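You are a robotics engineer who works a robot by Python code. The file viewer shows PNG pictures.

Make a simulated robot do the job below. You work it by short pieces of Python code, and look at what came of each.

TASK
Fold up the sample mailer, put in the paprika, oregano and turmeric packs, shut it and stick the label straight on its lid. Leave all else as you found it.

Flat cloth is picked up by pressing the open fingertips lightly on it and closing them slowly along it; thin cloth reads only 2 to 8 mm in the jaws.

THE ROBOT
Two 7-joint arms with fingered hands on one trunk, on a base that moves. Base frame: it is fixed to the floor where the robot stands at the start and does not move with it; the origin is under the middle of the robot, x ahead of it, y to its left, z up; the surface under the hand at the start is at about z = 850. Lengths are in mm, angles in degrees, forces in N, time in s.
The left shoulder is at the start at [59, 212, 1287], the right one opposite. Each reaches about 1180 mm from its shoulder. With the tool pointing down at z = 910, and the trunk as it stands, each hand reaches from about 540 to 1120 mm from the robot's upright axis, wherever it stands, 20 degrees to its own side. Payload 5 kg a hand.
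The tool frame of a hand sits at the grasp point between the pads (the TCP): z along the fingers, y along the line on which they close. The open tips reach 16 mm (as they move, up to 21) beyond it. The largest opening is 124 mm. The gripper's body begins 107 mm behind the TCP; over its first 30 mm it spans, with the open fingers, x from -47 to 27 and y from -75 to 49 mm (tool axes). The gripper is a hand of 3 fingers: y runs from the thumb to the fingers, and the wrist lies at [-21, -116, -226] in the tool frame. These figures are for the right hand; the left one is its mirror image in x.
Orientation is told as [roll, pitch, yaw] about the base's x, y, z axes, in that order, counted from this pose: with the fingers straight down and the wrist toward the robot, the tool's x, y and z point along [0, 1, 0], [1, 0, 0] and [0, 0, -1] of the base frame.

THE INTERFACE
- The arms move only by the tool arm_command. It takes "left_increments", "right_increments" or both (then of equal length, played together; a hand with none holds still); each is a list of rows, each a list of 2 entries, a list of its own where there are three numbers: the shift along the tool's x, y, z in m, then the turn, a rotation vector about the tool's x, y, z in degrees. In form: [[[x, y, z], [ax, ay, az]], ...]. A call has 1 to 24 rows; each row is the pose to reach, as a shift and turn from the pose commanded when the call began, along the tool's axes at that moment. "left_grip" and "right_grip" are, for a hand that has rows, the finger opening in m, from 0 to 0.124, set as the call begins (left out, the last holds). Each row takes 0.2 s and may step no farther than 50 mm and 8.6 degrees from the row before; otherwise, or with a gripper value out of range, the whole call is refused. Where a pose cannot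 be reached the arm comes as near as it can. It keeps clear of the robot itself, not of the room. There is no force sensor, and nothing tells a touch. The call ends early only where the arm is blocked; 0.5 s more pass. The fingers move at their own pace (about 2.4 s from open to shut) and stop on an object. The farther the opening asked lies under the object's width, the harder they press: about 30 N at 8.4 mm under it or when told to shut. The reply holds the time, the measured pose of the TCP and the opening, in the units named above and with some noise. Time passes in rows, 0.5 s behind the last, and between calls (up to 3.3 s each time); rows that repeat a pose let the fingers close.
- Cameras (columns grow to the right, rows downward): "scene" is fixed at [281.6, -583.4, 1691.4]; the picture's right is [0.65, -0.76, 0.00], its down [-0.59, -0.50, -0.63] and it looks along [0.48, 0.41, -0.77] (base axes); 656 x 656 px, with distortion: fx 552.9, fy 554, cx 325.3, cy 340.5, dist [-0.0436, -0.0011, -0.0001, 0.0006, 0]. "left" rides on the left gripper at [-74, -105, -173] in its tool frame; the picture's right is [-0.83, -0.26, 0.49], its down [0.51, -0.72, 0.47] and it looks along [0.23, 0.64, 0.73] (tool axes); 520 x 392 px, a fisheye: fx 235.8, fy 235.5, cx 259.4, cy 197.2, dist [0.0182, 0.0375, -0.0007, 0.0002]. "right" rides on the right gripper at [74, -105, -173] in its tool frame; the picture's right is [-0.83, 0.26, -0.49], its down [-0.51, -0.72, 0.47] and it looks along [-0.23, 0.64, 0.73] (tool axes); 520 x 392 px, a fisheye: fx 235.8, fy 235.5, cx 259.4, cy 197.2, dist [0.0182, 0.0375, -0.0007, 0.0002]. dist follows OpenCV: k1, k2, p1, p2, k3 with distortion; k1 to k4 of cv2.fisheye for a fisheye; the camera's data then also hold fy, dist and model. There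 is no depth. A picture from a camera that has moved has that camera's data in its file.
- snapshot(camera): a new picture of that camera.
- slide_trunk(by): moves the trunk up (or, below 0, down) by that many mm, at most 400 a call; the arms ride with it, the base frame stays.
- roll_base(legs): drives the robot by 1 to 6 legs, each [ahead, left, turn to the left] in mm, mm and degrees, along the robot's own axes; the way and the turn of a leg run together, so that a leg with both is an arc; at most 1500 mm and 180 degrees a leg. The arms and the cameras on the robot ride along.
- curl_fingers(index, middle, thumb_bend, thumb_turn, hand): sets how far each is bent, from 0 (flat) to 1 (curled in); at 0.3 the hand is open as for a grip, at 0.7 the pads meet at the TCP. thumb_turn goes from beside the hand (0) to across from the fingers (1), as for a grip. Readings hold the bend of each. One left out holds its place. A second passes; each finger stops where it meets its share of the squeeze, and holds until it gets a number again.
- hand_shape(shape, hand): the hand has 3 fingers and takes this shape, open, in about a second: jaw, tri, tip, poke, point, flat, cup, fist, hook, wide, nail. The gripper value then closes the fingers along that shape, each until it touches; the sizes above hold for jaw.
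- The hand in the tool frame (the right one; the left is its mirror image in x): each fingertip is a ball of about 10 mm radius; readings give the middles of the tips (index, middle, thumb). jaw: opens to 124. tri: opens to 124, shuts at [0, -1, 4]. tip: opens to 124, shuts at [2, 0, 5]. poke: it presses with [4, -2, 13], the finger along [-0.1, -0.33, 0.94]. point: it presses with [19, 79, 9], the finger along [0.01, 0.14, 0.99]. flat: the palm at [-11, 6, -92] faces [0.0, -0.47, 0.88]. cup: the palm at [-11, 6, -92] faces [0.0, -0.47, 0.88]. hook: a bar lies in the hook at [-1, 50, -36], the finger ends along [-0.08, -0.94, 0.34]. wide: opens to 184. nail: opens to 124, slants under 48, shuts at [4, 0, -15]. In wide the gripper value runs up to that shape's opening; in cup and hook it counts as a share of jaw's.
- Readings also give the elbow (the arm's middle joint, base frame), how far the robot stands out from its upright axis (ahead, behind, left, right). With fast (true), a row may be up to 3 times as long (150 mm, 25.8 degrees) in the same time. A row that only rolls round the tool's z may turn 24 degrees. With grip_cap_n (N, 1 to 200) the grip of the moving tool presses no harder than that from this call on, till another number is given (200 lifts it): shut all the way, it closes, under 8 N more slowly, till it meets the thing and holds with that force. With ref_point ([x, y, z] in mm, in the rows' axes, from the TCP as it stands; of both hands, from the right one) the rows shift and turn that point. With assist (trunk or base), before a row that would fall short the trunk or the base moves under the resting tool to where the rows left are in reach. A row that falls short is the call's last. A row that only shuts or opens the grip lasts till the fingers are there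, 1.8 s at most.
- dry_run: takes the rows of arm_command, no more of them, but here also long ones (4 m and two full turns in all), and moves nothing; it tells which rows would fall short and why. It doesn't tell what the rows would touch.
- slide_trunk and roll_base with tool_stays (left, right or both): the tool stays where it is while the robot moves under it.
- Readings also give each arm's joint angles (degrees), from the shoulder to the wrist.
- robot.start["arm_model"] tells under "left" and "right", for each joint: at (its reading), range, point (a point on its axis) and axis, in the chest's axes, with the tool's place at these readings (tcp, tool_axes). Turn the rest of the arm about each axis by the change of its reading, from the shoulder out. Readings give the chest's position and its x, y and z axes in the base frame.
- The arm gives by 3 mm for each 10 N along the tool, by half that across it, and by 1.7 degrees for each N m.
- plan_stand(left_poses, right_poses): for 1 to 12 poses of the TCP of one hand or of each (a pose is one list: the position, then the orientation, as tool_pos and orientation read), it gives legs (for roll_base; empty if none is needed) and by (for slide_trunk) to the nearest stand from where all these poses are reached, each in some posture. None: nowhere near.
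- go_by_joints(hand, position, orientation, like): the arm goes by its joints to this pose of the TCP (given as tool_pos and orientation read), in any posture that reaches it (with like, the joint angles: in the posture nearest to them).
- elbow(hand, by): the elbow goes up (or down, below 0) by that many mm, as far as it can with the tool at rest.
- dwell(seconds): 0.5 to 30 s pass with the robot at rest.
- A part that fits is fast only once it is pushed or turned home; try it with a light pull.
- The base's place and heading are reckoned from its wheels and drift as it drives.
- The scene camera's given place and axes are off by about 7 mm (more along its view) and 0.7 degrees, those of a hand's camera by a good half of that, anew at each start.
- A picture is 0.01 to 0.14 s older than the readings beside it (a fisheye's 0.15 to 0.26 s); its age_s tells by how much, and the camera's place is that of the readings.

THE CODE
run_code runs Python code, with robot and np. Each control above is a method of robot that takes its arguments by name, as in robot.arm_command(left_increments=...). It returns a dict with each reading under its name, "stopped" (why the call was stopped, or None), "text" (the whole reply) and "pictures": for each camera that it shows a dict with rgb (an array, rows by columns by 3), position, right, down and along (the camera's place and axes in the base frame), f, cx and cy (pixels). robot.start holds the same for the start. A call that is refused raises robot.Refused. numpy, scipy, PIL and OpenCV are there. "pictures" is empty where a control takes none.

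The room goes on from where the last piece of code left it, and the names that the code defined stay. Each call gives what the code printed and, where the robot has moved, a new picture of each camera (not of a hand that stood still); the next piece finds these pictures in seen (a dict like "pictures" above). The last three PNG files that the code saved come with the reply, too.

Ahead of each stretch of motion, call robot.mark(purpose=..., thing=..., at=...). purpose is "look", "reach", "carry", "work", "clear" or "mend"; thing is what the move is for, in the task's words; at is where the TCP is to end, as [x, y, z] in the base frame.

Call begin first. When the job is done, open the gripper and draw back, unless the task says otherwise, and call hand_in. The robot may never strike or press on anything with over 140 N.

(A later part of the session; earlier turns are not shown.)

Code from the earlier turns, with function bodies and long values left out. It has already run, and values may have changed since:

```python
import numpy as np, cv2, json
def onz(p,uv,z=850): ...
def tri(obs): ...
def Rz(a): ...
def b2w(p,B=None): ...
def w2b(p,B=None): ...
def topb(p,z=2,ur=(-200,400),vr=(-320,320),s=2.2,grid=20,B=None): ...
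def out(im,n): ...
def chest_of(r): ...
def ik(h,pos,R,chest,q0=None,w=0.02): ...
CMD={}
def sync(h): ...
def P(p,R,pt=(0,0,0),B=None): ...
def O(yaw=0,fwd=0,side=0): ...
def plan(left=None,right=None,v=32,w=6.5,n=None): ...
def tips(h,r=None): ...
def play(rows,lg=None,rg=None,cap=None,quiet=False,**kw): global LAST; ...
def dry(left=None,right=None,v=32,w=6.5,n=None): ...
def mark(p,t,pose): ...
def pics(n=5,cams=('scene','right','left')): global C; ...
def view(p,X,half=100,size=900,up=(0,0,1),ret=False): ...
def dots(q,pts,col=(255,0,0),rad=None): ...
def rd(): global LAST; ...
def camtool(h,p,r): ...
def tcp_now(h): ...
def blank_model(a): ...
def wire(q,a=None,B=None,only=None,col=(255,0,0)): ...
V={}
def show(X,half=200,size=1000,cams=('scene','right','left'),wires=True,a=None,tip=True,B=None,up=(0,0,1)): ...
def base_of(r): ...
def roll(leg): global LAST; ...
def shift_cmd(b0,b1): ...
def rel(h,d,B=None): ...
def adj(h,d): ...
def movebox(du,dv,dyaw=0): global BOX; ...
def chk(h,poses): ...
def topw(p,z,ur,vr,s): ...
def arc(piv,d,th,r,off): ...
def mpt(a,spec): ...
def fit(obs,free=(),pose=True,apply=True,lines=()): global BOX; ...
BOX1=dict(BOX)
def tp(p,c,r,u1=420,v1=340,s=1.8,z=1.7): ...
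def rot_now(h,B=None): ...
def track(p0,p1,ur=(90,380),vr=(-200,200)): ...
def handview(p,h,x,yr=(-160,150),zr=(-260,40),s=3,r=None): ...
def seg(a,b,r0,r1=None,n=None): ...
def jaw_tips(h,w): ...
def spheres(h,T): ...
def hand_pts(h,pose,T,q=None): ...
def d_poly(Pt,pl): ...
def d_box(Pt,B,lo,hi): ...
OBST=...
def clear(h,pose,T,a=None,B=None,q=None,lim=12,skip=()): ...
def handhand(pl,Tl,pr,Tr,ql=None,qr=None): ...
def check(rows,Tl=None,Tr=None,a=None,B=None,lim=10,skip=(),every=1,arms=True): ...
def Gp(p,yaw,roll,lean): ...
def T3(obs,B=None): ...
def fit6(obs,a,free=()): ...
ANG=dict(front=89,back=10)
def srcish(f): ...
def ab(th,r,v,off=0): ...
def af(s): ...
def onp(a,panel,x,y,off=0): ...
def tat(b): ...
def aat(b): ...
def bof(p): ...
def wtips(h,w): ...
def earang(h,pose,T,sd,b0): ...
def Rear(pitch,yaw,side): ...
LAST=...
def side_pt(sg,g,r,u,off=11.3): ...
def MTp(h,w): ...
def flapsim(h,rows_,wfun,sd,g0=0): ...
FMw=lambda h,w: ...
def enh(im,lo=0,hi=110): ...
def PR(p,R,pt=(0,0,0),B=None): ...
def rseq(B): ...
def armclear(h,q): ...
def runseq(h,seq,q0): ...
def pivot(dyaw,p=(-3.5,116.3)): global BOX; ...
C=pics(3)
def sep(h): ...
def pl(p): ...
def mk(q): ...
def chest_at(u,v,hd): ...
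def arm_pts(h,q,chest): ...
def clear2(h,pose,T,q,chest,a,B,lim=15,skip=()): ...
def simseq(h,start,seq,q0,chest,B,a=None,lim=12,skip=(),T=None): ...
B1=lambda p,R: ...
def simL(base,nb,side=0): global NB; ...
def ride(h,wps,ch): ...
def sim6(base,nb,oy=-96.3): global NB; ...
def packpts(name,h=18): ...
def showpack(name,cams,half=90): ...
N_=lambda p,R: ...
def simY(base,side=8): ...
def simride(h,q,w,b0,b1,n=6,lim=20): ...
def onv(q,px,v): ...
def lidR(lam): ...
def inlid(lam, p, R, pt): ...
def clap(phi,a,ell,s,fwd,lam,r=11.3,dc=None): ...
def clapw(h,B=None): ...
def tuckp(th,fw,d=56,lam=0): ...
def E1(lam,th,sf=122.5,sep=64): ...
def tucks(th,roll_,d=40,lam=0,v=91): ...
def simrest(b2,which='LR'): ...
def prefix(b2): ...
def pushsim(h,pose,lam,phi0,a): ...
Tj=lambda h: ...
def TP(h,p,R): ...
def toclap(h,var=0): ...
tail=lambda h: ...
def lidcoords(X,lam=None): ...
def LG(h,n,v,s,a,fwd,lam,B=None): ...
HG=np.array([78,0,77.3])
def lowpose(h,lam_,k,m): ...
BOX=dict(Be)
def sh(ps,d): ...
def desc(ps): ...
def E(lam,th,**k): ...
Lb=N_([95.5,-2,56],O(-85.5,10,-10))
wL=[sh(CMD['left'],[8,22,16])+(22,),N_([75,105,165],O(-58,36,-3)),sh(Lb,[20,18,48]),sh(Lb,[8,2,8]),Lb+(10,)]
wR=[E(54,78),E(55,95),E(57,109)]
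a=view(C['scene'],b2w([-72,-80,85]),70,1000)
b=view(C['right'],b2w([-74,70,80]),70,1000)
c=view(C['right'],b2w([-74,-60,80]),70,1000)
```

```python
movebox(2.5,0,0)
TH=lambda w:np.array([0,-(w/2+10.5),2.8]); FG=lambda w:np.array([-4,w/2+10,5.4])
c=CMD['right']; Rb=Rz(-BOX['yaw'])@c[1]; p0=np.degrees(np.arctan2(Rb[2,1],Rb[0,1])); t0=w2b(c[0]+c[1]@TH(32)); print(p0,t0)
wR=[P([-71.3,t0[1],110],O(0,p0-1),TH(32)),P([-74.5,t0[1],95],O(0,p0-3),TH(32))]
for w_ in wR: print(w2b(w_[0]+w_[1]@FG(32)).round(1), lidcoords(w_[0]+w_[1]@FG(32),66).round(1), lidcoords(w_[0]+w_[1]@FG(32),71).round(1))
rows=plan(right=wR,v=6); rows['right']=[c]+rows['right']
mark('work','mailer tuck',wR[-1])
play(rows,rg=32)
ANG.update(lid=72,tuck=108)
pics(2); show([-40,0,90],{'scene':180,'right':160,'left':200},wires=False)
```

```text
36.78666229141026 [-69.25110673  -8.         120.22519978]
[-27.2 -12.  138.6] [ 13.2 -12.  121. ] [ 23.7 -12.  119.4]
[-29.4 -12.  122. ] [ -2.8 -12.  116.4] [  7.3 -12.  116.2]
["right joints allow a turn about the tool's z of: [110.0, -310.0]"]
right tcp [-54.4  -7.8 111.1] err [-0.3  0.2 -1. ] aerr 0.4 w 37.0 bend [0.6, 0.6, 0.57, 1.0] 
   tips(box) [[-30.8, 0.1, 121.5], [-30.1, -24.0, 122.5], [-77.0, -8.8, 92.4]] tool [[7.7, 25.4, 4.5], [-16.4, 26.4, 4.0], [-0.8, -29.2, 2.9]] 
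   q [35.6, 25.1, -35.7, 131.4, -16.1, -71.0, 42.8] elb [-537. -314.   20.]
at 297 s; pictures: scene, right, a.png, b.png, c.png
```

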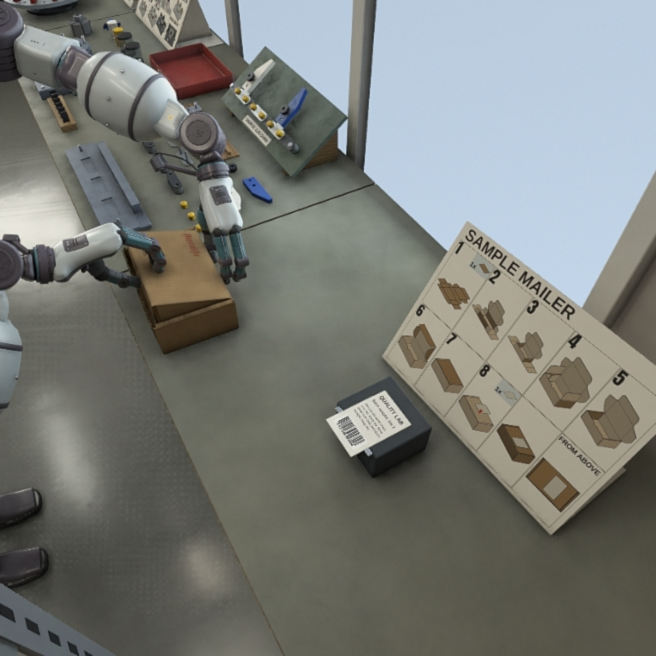

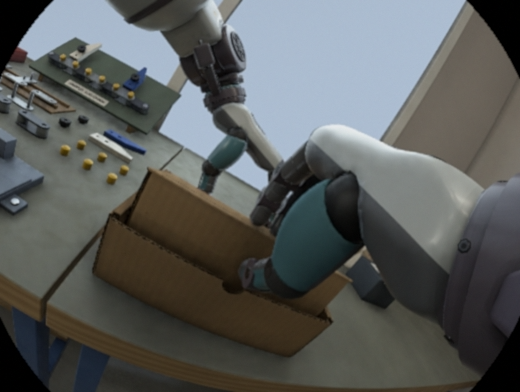

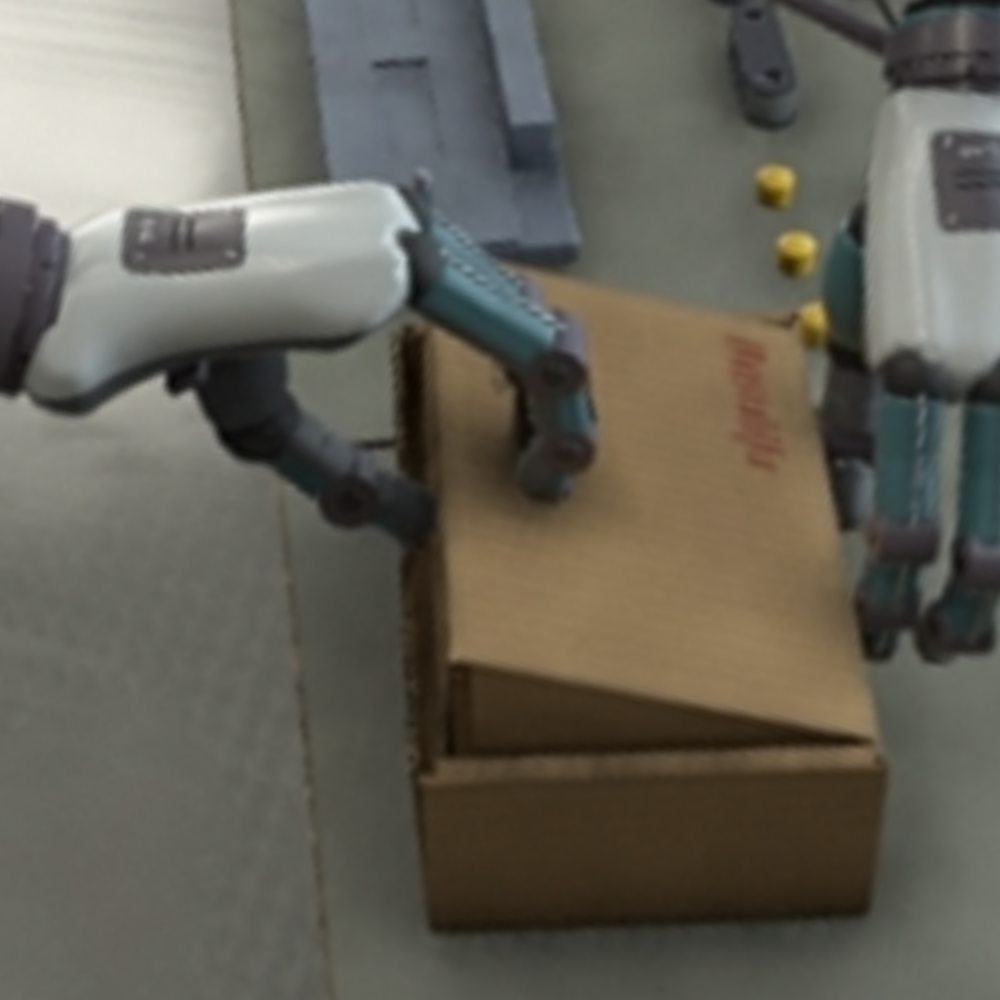

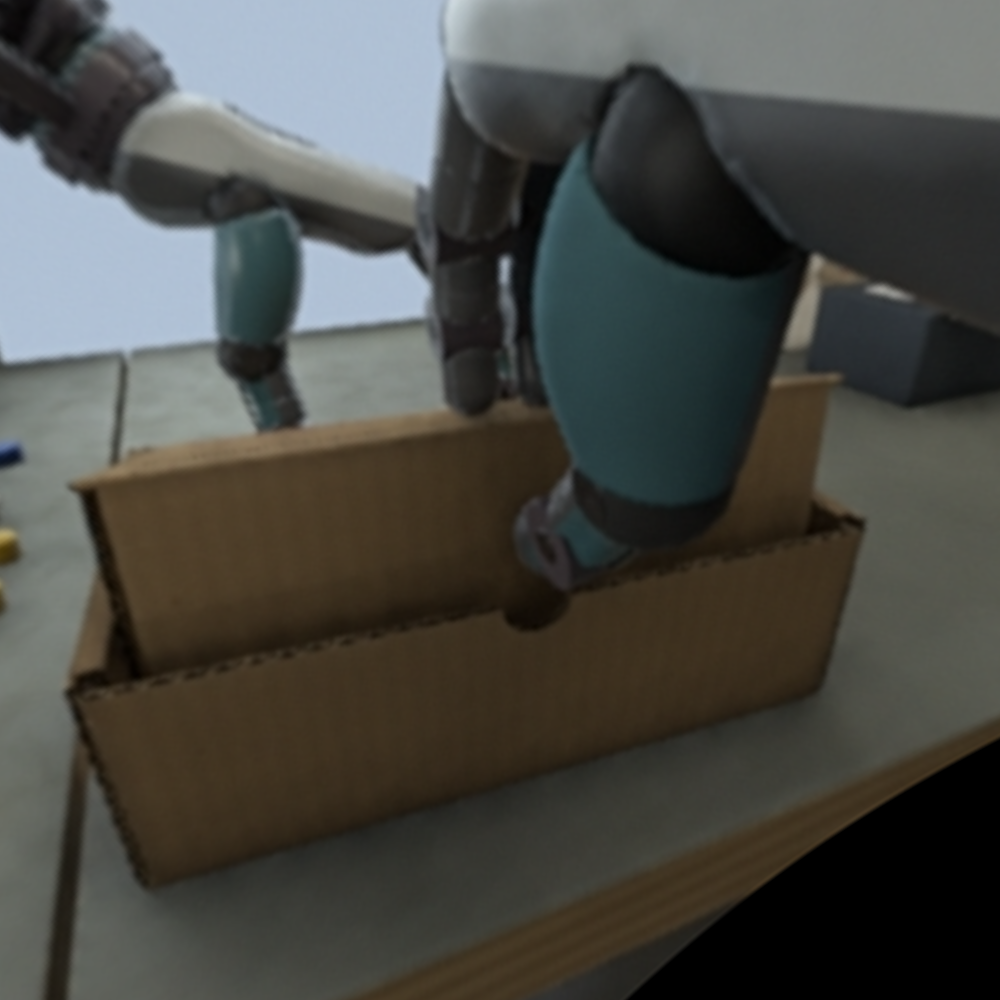

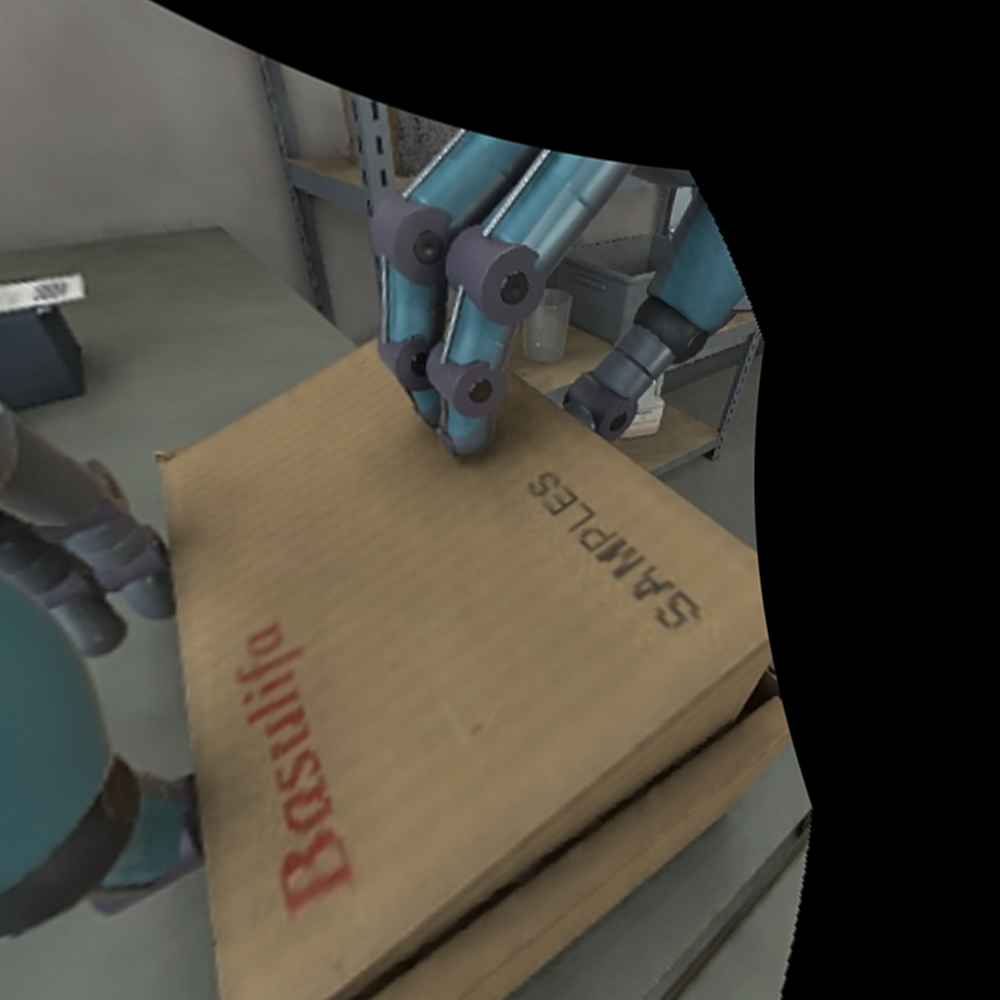

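```python
seq=[(42.4,31,72.5),(52.8,28,73),(63.2,26,75),(72,25,78),(72,25,82),(72,25,86),(72,25,89),(72,25,91),(72,25,92)]
rr=[P(HG+lidR(l)@np.array([11.3,-12,117]),O(0,p),FG(w_)) for w_,p,l in seq]
for r_,(w_,p,l) in zip(rr,seq): print(w2b(r_[0]+r_[1]@FG(w_)).round(0), w2b(r_[0]+r_[1]@TH(w_)).round(0))
mark('work','mailer lid',rr[-1])
play({'right':rr},rg=72)
ANG.update(lid=92,tuck=88)
pics(2); show([0,0,70],{'scene':180,'right':170,'left':200},wires=False)
```

```text
[-30. -12. 123.] [-85.  -8.  93.]
[-31. -12. 122.] [-97.  -8.  90.]
[-32. -12. 118.] [-108.   -8.   84.]
[-34. -12. 113.] [-119.   -8.   76.]
[-36. -12. 105.] [-121.   -8.   68.]
[-38. -12.  97.] [-123.   -8.   60.]
[-39. -12.  91.] [-124.   -8.   54.]
[-39. -12.  87.] [-124.   -8.   50.]
[-39. -12.  85.] [-124.   -8.   48.]
["right joints allow a turn about the tool's z of: [110.0, -300.0]"]
right tcp [-82.9  -6.9  71.9] err [0.4 1.1 1.9] aerr 0.5 w 73.4 bend [0.46, 0.46, 0.46, 1.0] 
   tips(box) [[-39.2, 1.7, 87.1], [-37.9, -21.2, 87.7], [-123.9, -7.8, 47.9]] tool [[8.6, 46.0, 5.1], [-14.3, 47.4, 5.1], [-0.8, -47.4, 4.0]] 
   q [33.8, 25.3, -35.8, 131.7, -11.6, -76.1, 41.9] elb [-551. -317.   17.]
at 299 s; pictures: scene, right, a.png, b.png, c.png
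```

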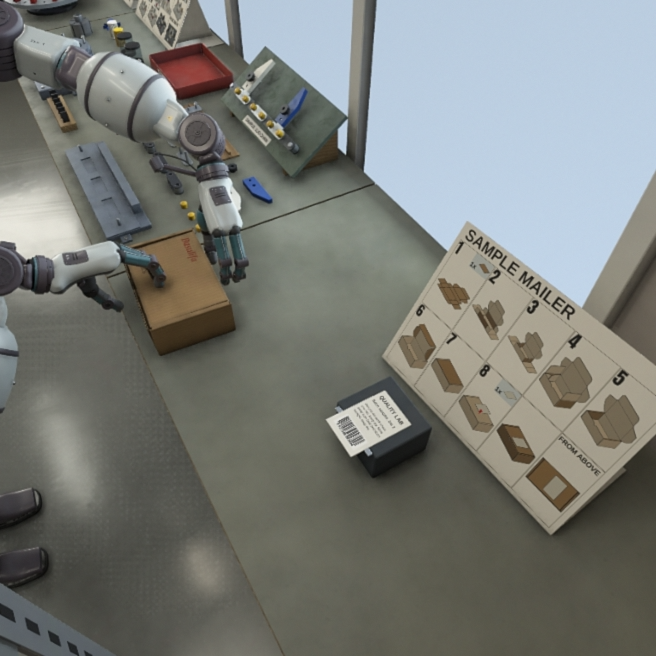

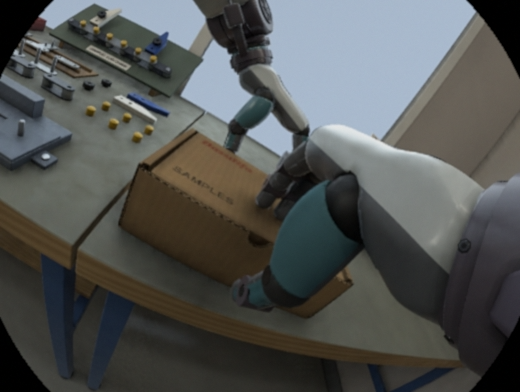

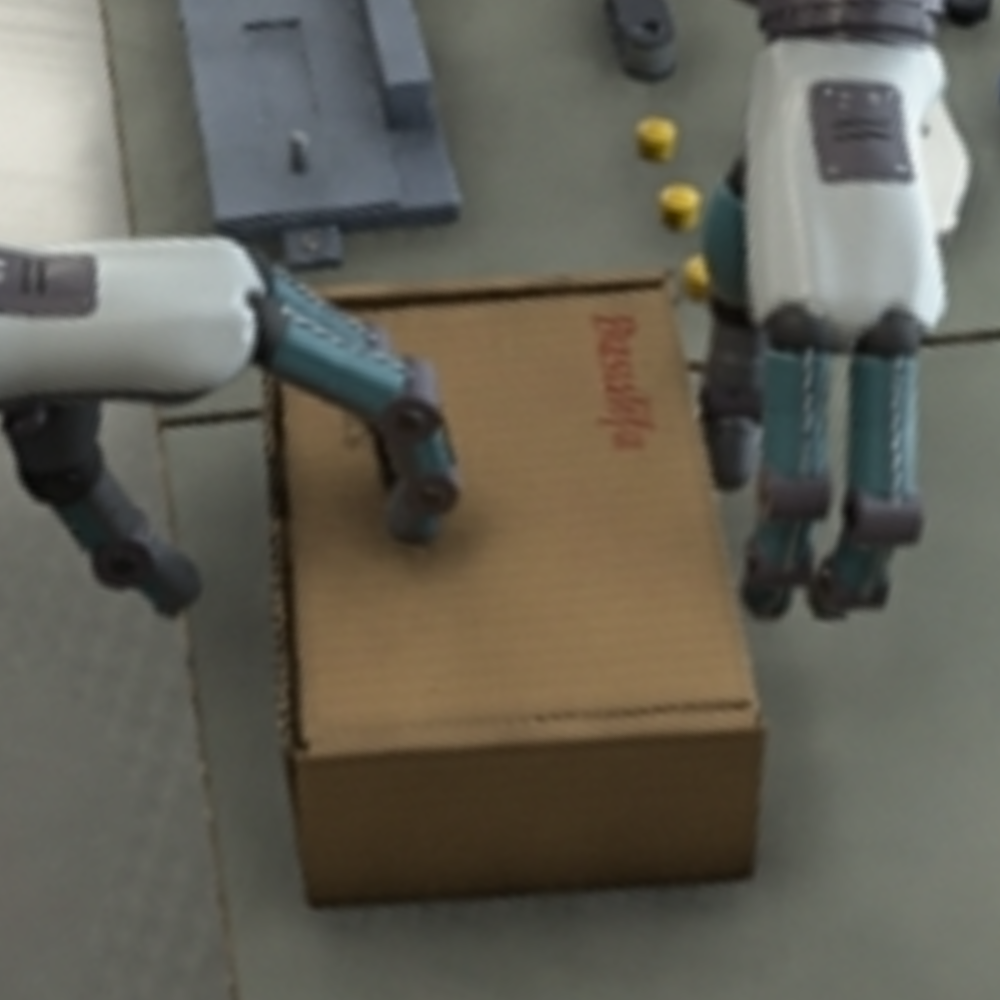

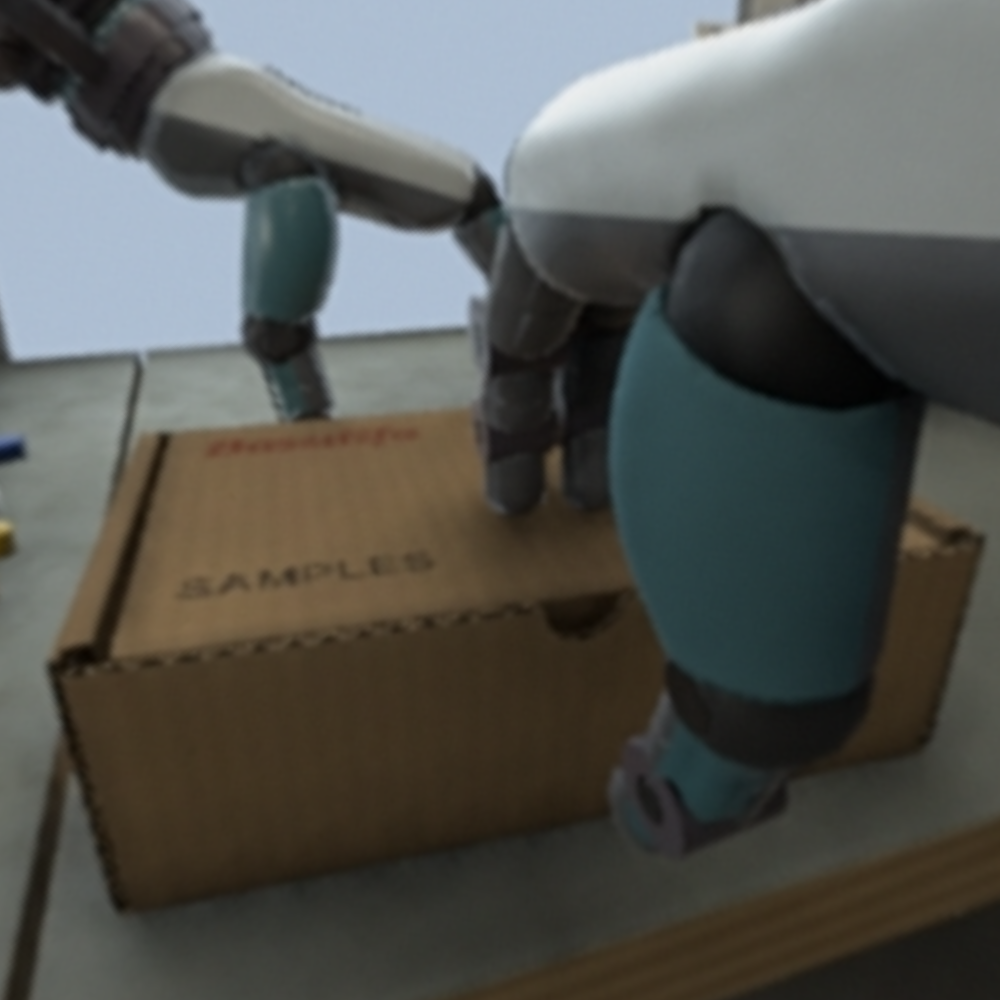

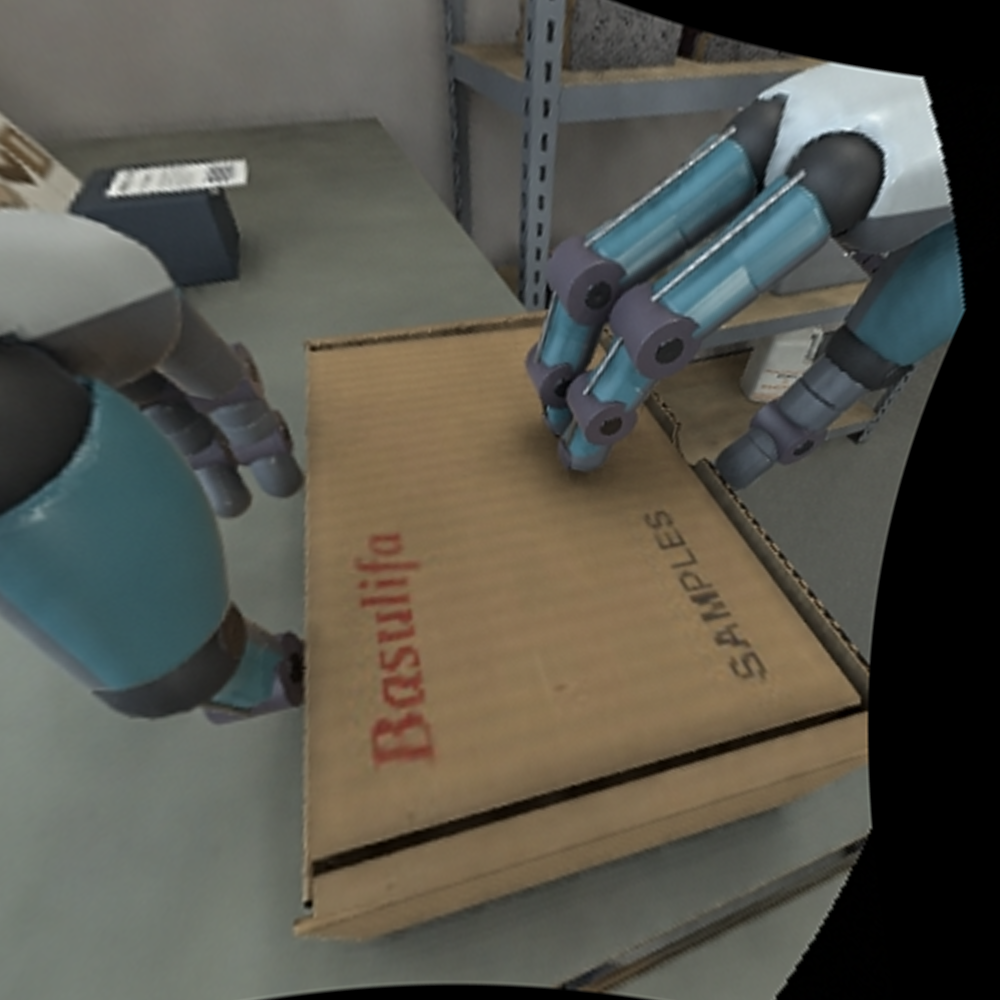

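```python
pics(6)
a=view(C['scene'],b2w([225,-363,70],BOX1),110,1000); V['la']=a; out(a['rgb'],'a.png')
b=view(C['left'],b2w([225,-363,70],BOX1),110,1000); V['lb']=b; out(b['rgb'],'b.png')
im=C['scene']['rgb'][330:545,420:640]; out(cv2.resize(im,None,fx=5,fy=5,interpolation=cv2.INTER_CUBIC),'c.png')
print(OBST['dispenser'],OBST['label'])
```

```text
({'c': array([731.04137786,  24.27200358, 851.        ]), 'yaw': np.float64(-16.713034905760903)}, [32, -434, 0], [146, -308, 72]) ({'c': array([731.04137786,  24.27200358, 851.        ]), 'yaw': np.float64(-16.713034905760903)}, [0, -412, 68], [40, -328, 74])
at 299 s; pictures: a.png, b.png, c.png
```

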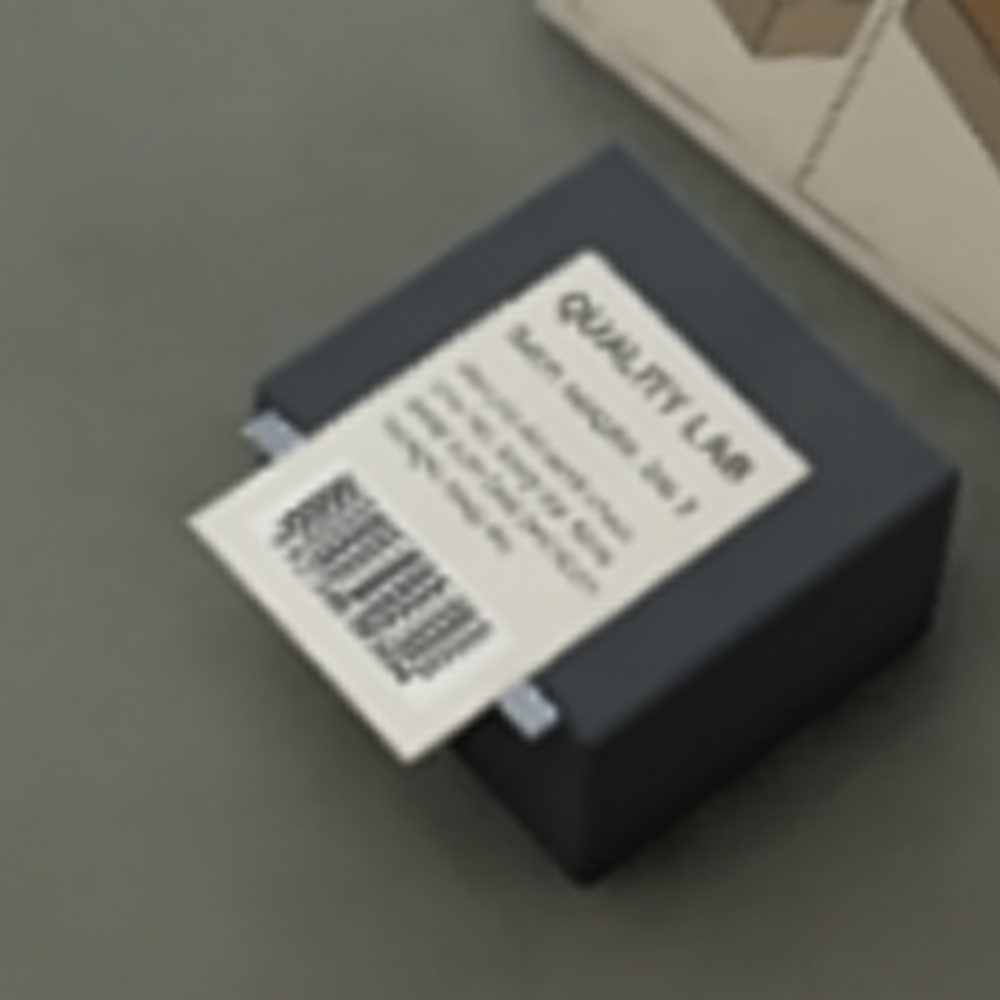

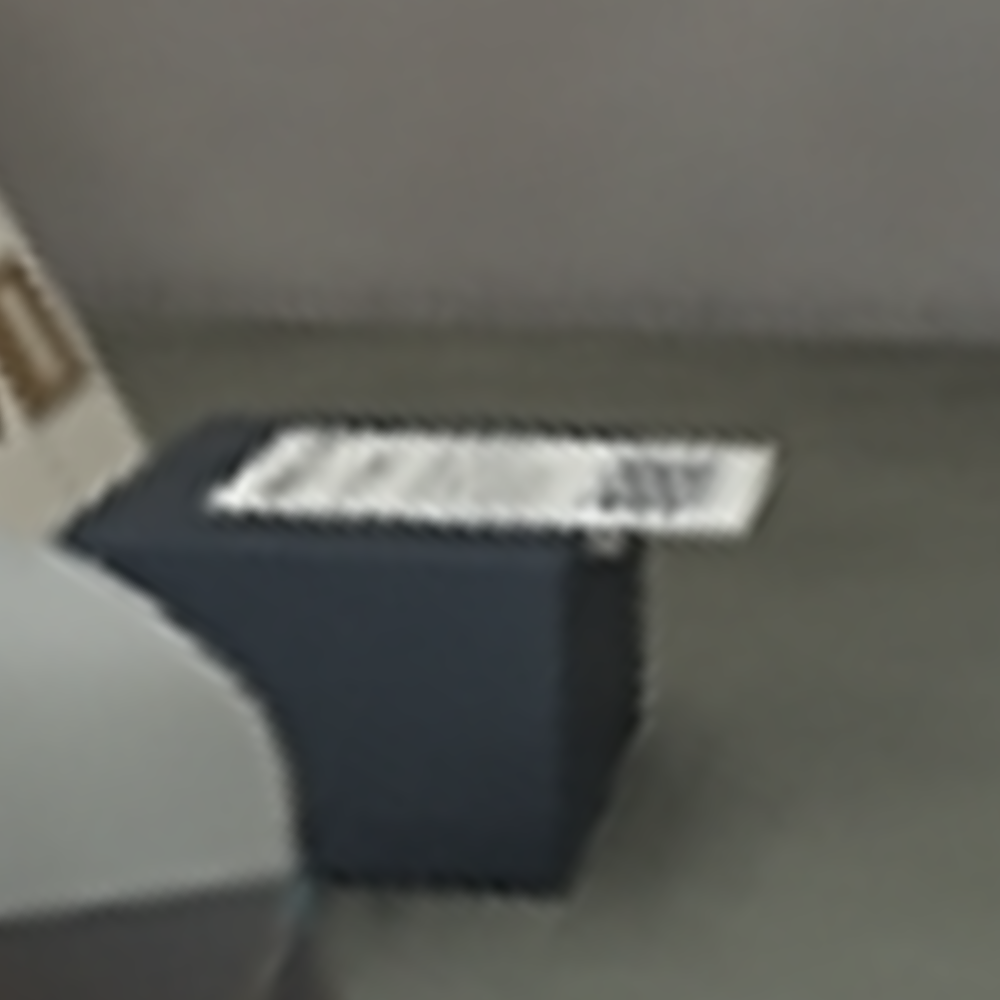

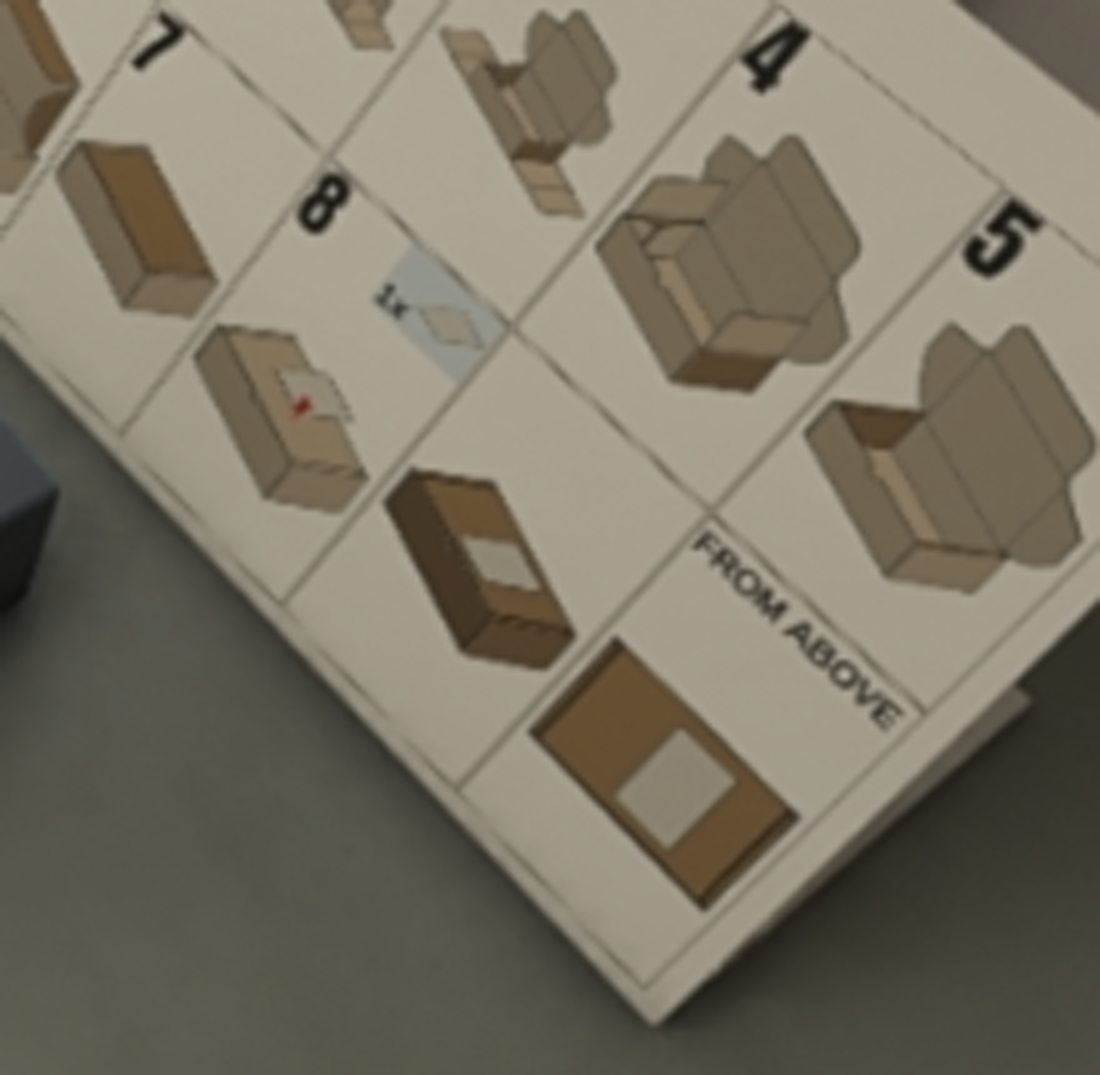

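```python
H=cv2.getPerspectiveTransform(np.float32([(615,637),(800,817),(705,910),(529,732)]),np.float32([(78,121),(78,-121),(-78,-121),(-78,121)]))
print(cv2.perspectiveTransform(np.float32([[(682,727),(735,779),(668,848),(616,795)]]),H).round(0))
sc=[(186,522),(408,766),(812,470),(591,249)]; lc=[(748,537),(781,442),(285,427),(205,507)]
for s_,l_ in zip(sc,lc):
    try: X=tri([(V['la'],s_),(V['lb'],l_)])
    except Exception as e: X=tri(V['la'],s_,V['lb'],l_)
    X=X[0] if isinstance(X,tuple) else X
    print(w2b(X,BOX1).round(1), w2b(onz(V['la'],s_,851+72),BOX1).round(1))
for k,n in (('scene','a'),('left','b'),('right','c')):
    im=topb(C[k],77.5,(-110,110),(-150,150),3.3,20,BOX); out(im,n+'.png')
```

```text
[[[ 57.  15.]
  [ 57. -54.]
  [-57. -55.]
  [-56.  16.]]]
[ 166.7 -326.    73.7] [ 167.4 -325.1   72. ]
[ 166.8 -404.4   76.3] [ 167.8 -402.6   72. ]
[ 282.7 -402.3   75. ] [ 282.4 -401.5   72. ]
[ 281.4 -326.7   74.5] [ 282.4 -325.5   72. ]
at 299 s; pictures: a.png, b.png, c.png
```

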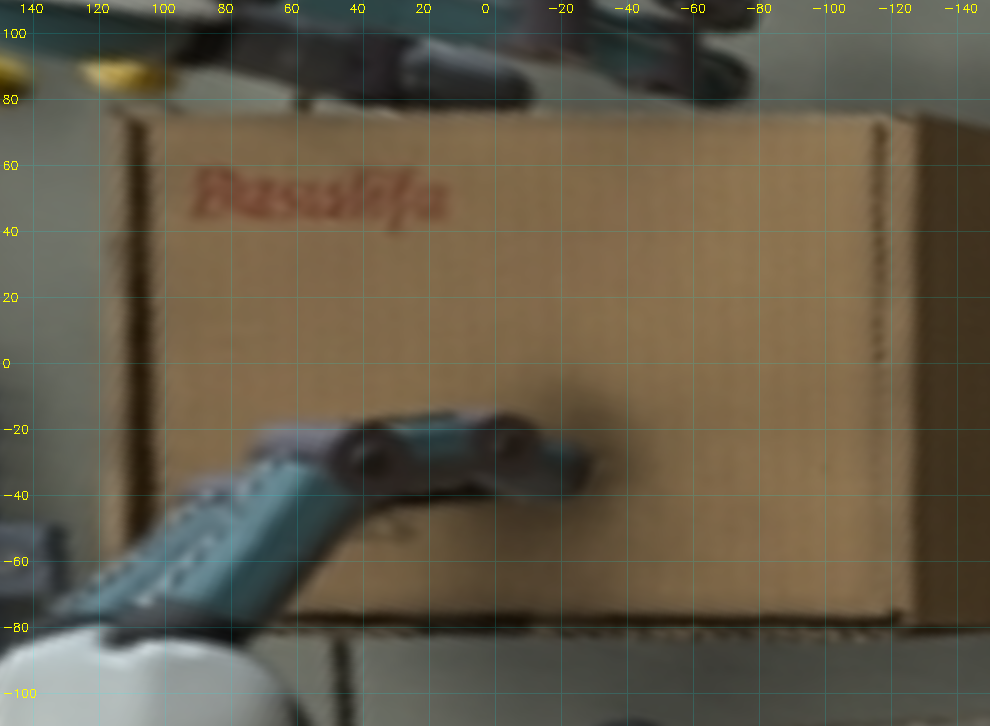

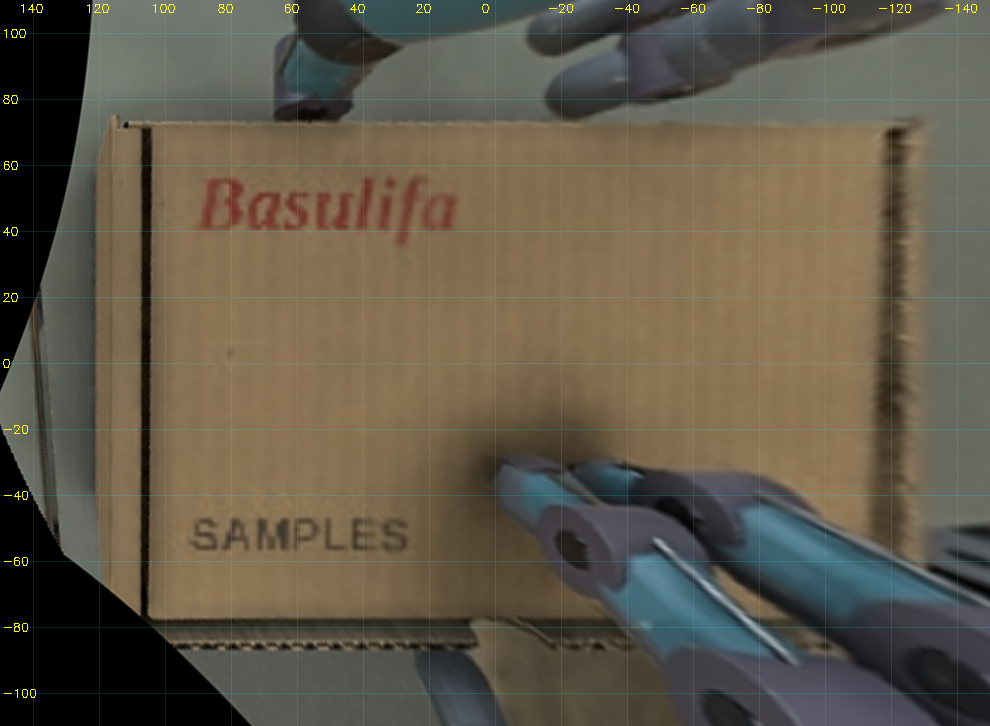

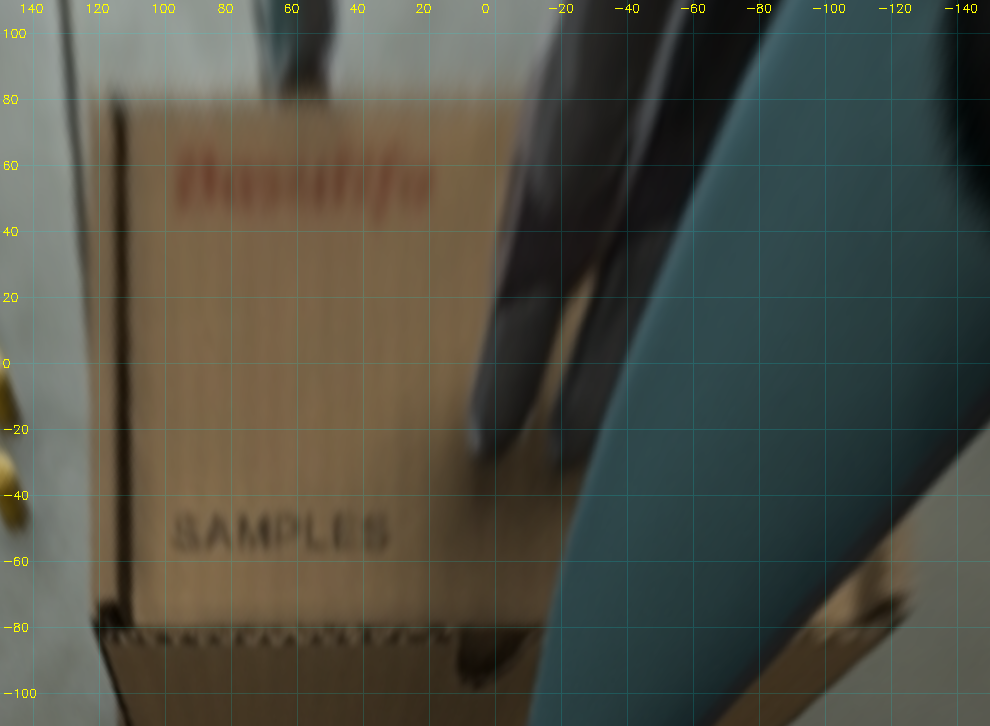

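```python
movebox(-3.5,-4,0); ANG.update(lid=91,back=89.5,tuck=86)
for px in ((243,432),(535,740),(560,716),(272,408),(588,748),(255,392)):
    print(px,w2b(onz(V['la'],px,851+72),BOX1).round(1))
OBST['dispenser']=(BOX1,[200,-426,0],[312,-300,73]); OBST['bar']=(BOX1,[191,-414,68],[200,-312,73]); OBST['label']=(BOX1,[167,-403,72],[200,-325,75])
print(w2b(BOX['c'],BOX1), BOX['yaw']-BOX1['yaw'], w2b(CMD['right'][0],BOX1))
for pit in (58,62,65,68):
    Gl=B1([180,-364,75.5],O(0.3,pit))
    pre=B1([138,-364,82],O(0.3,pit))
    wR=[sh(CMD['right'],[0,-6,24])+(16,),B1([5,-60,125],O(0,36)),B1([85,-330,105],O(0,pit-5)),pre]
    print(pit); q=simseq('right',CMD['right'],[('toLabel',wR,50),('in',Gl,30)],LAST['right_joint angles'],chest_of(LAST),BOX,skip=('base','oregano'),lim=25)
```

```text
(243, 432) [ 191.2 -314.5   72. ]
(535, 740) [ 192.5 -414.8   72. ]
(560, 716) [ 200.3 -413.7   72. ]
(272, 408) [ 200.  -313.6   72. ]
(588, 748) [ 200.  -423.3   72. ]
(255, 392) [ 199.6 -307.8   72. ]
[ 65.73025456 106.07727818   0.        ] -3.8999999999999986 [-14.15241063 107.51384756  69.96349724]
58
toLabel ik 0 [31, 47, -8, 86, 4, 7, 45] elb [-553, -327, 125] [((8, np.float64(0.04)), 'index_tip', 'lid'), ((8, np.float64(0.04)), 'middle_tip', 'lid'), ((14, np.float64(0.26)), 'thumb_tip', 'front'), ((15, np.float64(0.3)), 'thumb_tip', 'oR'), ((17, np.float64(0.26)), 'thumb_tip', 'iR'), ((17, np.float64(0.26)), 'thumb_tip', 'sR')]
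in ik 0 [38, 46, -14, 80, 3, 8, 45] elb [-510, -320, 126] [((8, np.float64(1.0)), 'thumb', 'label'), ((9, np.float64(1.0)), 'index_tip', 'label'), ((9, np.float64(1.0)), 'middle_tip', 'label'), ((10, np.float64(1.0)), 'thumb_tip', 'label'), ((11, np.float64(1.0)), 'index_tip', 'bar'), ((11, np.float64(1.0)), 'index_tip', 'dispenser')]
62
toLabel ik 0 [30, 44, -5, 85, 0, 11, 45] elb [-551, -306, 103] [((8, np.float64(0.04)), 'index_tip', 'lid'), ((8, np.float64(0.04)), 'middle_tip', 'lid'), ((14, np.float64(0.26)), 'thumb_tip', 'front'), ((15, np.float64(0.3)), 'thumb_tip', 'oR'), ((17, np.float64(0.26)), 'thumb_tip', 'iR'), ((17, np.float64(0.26)), 'thumb_tip', 'sR')]
in ik 0 [37, 42, -9, 78, -1, 12, 44] elb [-507, -299, 105] [((9, np.float64(1.0)), 'thumb', 'label'), ((10, np.float64(1.0)), 'index_tip', 'label'), ((10, np.float64(1.0)), 'middle_tip', 'label'), ((10, np.float64(1.0)), 'thumb_tip', 'label'), ((12, np.float64(1.0)), 'index_tip', 'bar'), ((12, np.float64(1.0)), 'middle_tip', 'bar')]
65
toLabel ik 0 [30, 41, -2, 83, -2, 14, 44] elb [-547, -289, 88] [((8, np.float64(0.04)), 'index_tip', 'lid'), ((8, np.float64(0.04)), 'middle_tip', 'lid'), ((14, np.float64(0.26)), 'thumb_tip', 'front'), ((15, np.float64(0.3)), 'thumb_tip', 'oR'), ((17, np.float64(0.26)), 'thumb_tip', 'iR'), ((17, np.float64(0.26)), 'thumb_tip', 'sR')]
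in ik 0 [37, 39, -6, 76, -3, 16, 44] elb [-503, -282, 91] [((10, np.float64(1.0)), 'thumb', 'label'), ((11, np.float64(1.0)), 'index_tip', 'label'), ((11, np.float64(1.0)), 'middle_tip', 'label'), ((11, np.float64(1.0)), 'thumb_tip', 'label'), ((13, np.float64(1.0)), 'index_tip', 'bar'), ((13, np.float64(1.0)), 'middle_tip', 'bar')]
68
toLabel ik 0 [30, 38, 0, 82, -4, 18, 44] elb [-542, -273, 74] [((8, np.float64(0.04)), 'index_tip', 'lid'), ((8, np.float64(0.04)), 'middle_tip', 'lid'), ((14, np.float64(0.26)), 'thumb_tip', 'front'), ((15, np.float64(0.3)), 'thumb_tip', 'oR'), ((17, np.float64(0.26)), 'thumb_tip', 'iR'), ((17, np.float64(0.26)), 'thumb_tip', 'sR')]
in ik 0 [37, 36, -4, 75, -5, 20, 43] elb [-498, -266, 78] [((0, np.float64(1.0)), 'wrist', 'table'), ((5, np.float64(1.0)), 'forearm', 'table'), ((11, np.float64(1.0)), 'thumb', 'label'), ((11, np.float64(1.0)), 'thumb_tip', 'label'), ((12, np.float64(1.0)), 'index_tip', 'label'), ((12, np.float64(1.0)), 'middle_tip', 'label')]
at 299 s; pictures: none, as the robot has not moved
```

```python
for pit in (60,62,64):
    Gl=B1([180,-364,75.5],O(0.3,pit)); q,e=ik('right',*Gl,chest_of(LAST),np.array([37,42,-9,78,-1,12,44.]))
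    print(pit,[c for c in clear('right',Gl,jaw_tips('right',30),False,q=q,lim=40) if c[2] in('table','shelf')])
pit=62
Gl=B1([180,-364,75.5],O(0.3,pit)); pre=B1([138,-364,82],O(0.3,pit))
wR=[sh(CMD['right'],[0,-6,24])+(16,),B1([-5,-60,130],O(0,36)),B1([80,-330,108],O(0,pit-5)),pre]
q=simseq('right',CMD['right'],[('toLabel',wR,50),('in',Gl,30),('lift',[B1([172,-364,110],O(0,62)),B1([150,-360,160],O(0,64))],2),('over',[B1([40,-100,175],O(-2,72)),N_([-48,-23,135],O(0,78))],2),('lay',N_([-48,-23,102],O(0,80)),2)],LAST['right_joint angles'],chest_of(LAST),BOX,skip=('base','oregano','label','bar','dispenser'),lim=25)
dry(right=wR+[Gl,B1([150,-360,160],O(0,64)),B1([40,-100,175],O(-2,72)),N_([-48,-23,135],O(0,78)),N_([-48,-23,102],O(0,80))])
```

```text
60 [(33, 'wrist', 'table')]
62 [(25, 'wrist', 'table'), (37, 'forearm', 'table')]
64 [(17, 'wrist', 'table'), (29, 'forearm', 'table'), (36, 'cam', 'table')]
toLabel ik 0 [30, 44, -5, 85, 0, 11, 44] elb [-551, -306, 103] [((8, np.float64(0.04)), 'index_tip', 'lid'), ((8, np.float64(0.04)), 'middle_tip', 'lid'), ((18, np.float64(0.04)), 'index', 'lid'), ((18, np.float64(0.04)), 'middle', 'lid'), ((21, np.float64(0.04)), 'thumb_tip', 'front'), ((22, np.float64(0.04)), 'index_tip', 'tuck')]
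in ik 0 [37, 42, -9, 78, -1, 12, 44] elb [-507, -299, 105] [((25, np.float64(1.0)), 'wrist', 'table'), ((30, np.float64(1.0)), 'forearm', 'table')]
lift ik 0 [33, 47, -5, 90, 1, 5, 47] elb [-542, -324, 124] [((52, np.float64(0.25)), 'forearm', 'table')]
over ik 0 [8, -10, -6, 120, -29, 9, 18] elb [-660, 125, -24] []
lay ik 0 [8, -12, -4, 115, -28, 17, 17] elb [-663, 141, -20] [((-7, np.float64(1.0)), 'thumb', 'front'), ((-6, np.float64(1.0)), 'thumb', 'lid'), ((-5, np.float64(1.0)), 'thumb', 'tuck'), ((2, np.float64(1.0)), 'thumb_tip', 'lid'), ((19, np.float64(1.0)), 'thumb_tip', 'tuck'), ((22, np.float64(1.0)), 'thumb_tip', 'front')]
39 rows: every row is in reach
right fingertips at the last pose, as now bent (base frame): [[650.0, 149.0, 997.0], [641.0, 128.0, 998.0], [631.0, 148.0, 906.0]]
at 299 s; pictures: scene
```

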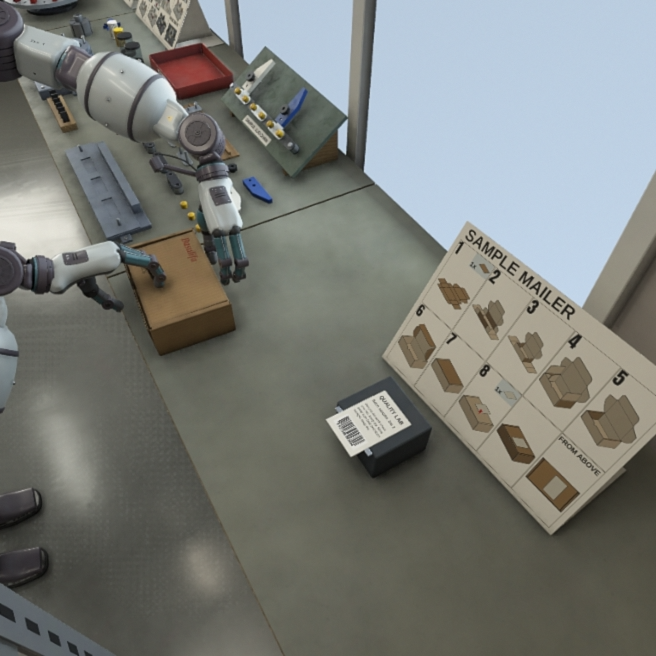

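```python
pit=63
Gl=B1([180,-364,75.5],O(0.3,pit)); pre=B1([138,-364,81],O(0.3,pit))
wR=[sh(CMD['right'],[0,-4,24])+(18,),B1([-5,-60,130],O(0,36)),B1([80,-330,108],O(0,pit-5)),pre+(22,)]
mark('reach','label',Gl)
play(plan(right=wR,v=36),rg=36)
pics(4)
show([0,0,70],{'scene':180,'left':200},cams=('scene','left'),wires=False)
V['lr']=view(C['right'],b2w([200,-364,72],BOX1),110,1000); out(V['lr']['rgb'],'c.png')
```

```text
["right joints allow a turn about the tool's z of: [300.0, -250.0]"]
right tcp [ 103.9 -464.3   80.5] err [-0.1 -0.2 -0.5] aerr 0.2 w 36.8 bend [0.59, 0.59, 0.58, 1.0] 
   tips(box) [[119.9, -454.0, 102.6], [122.6, -477.8, 102.7], [93.7, -465.5, 54.0]] tool [[9.1, 27.2, 4.8], [-14.8, 27.8, 5.5], [-0.5, -28.3, 2.9]] 
   q [30.4, 43.0, -4.4, 84.0, 0.4, 12.3, 43.7] elb [-587. -450.   98.]
at 304 s; pictures: scene, right, a.png, b.png, c.png
```

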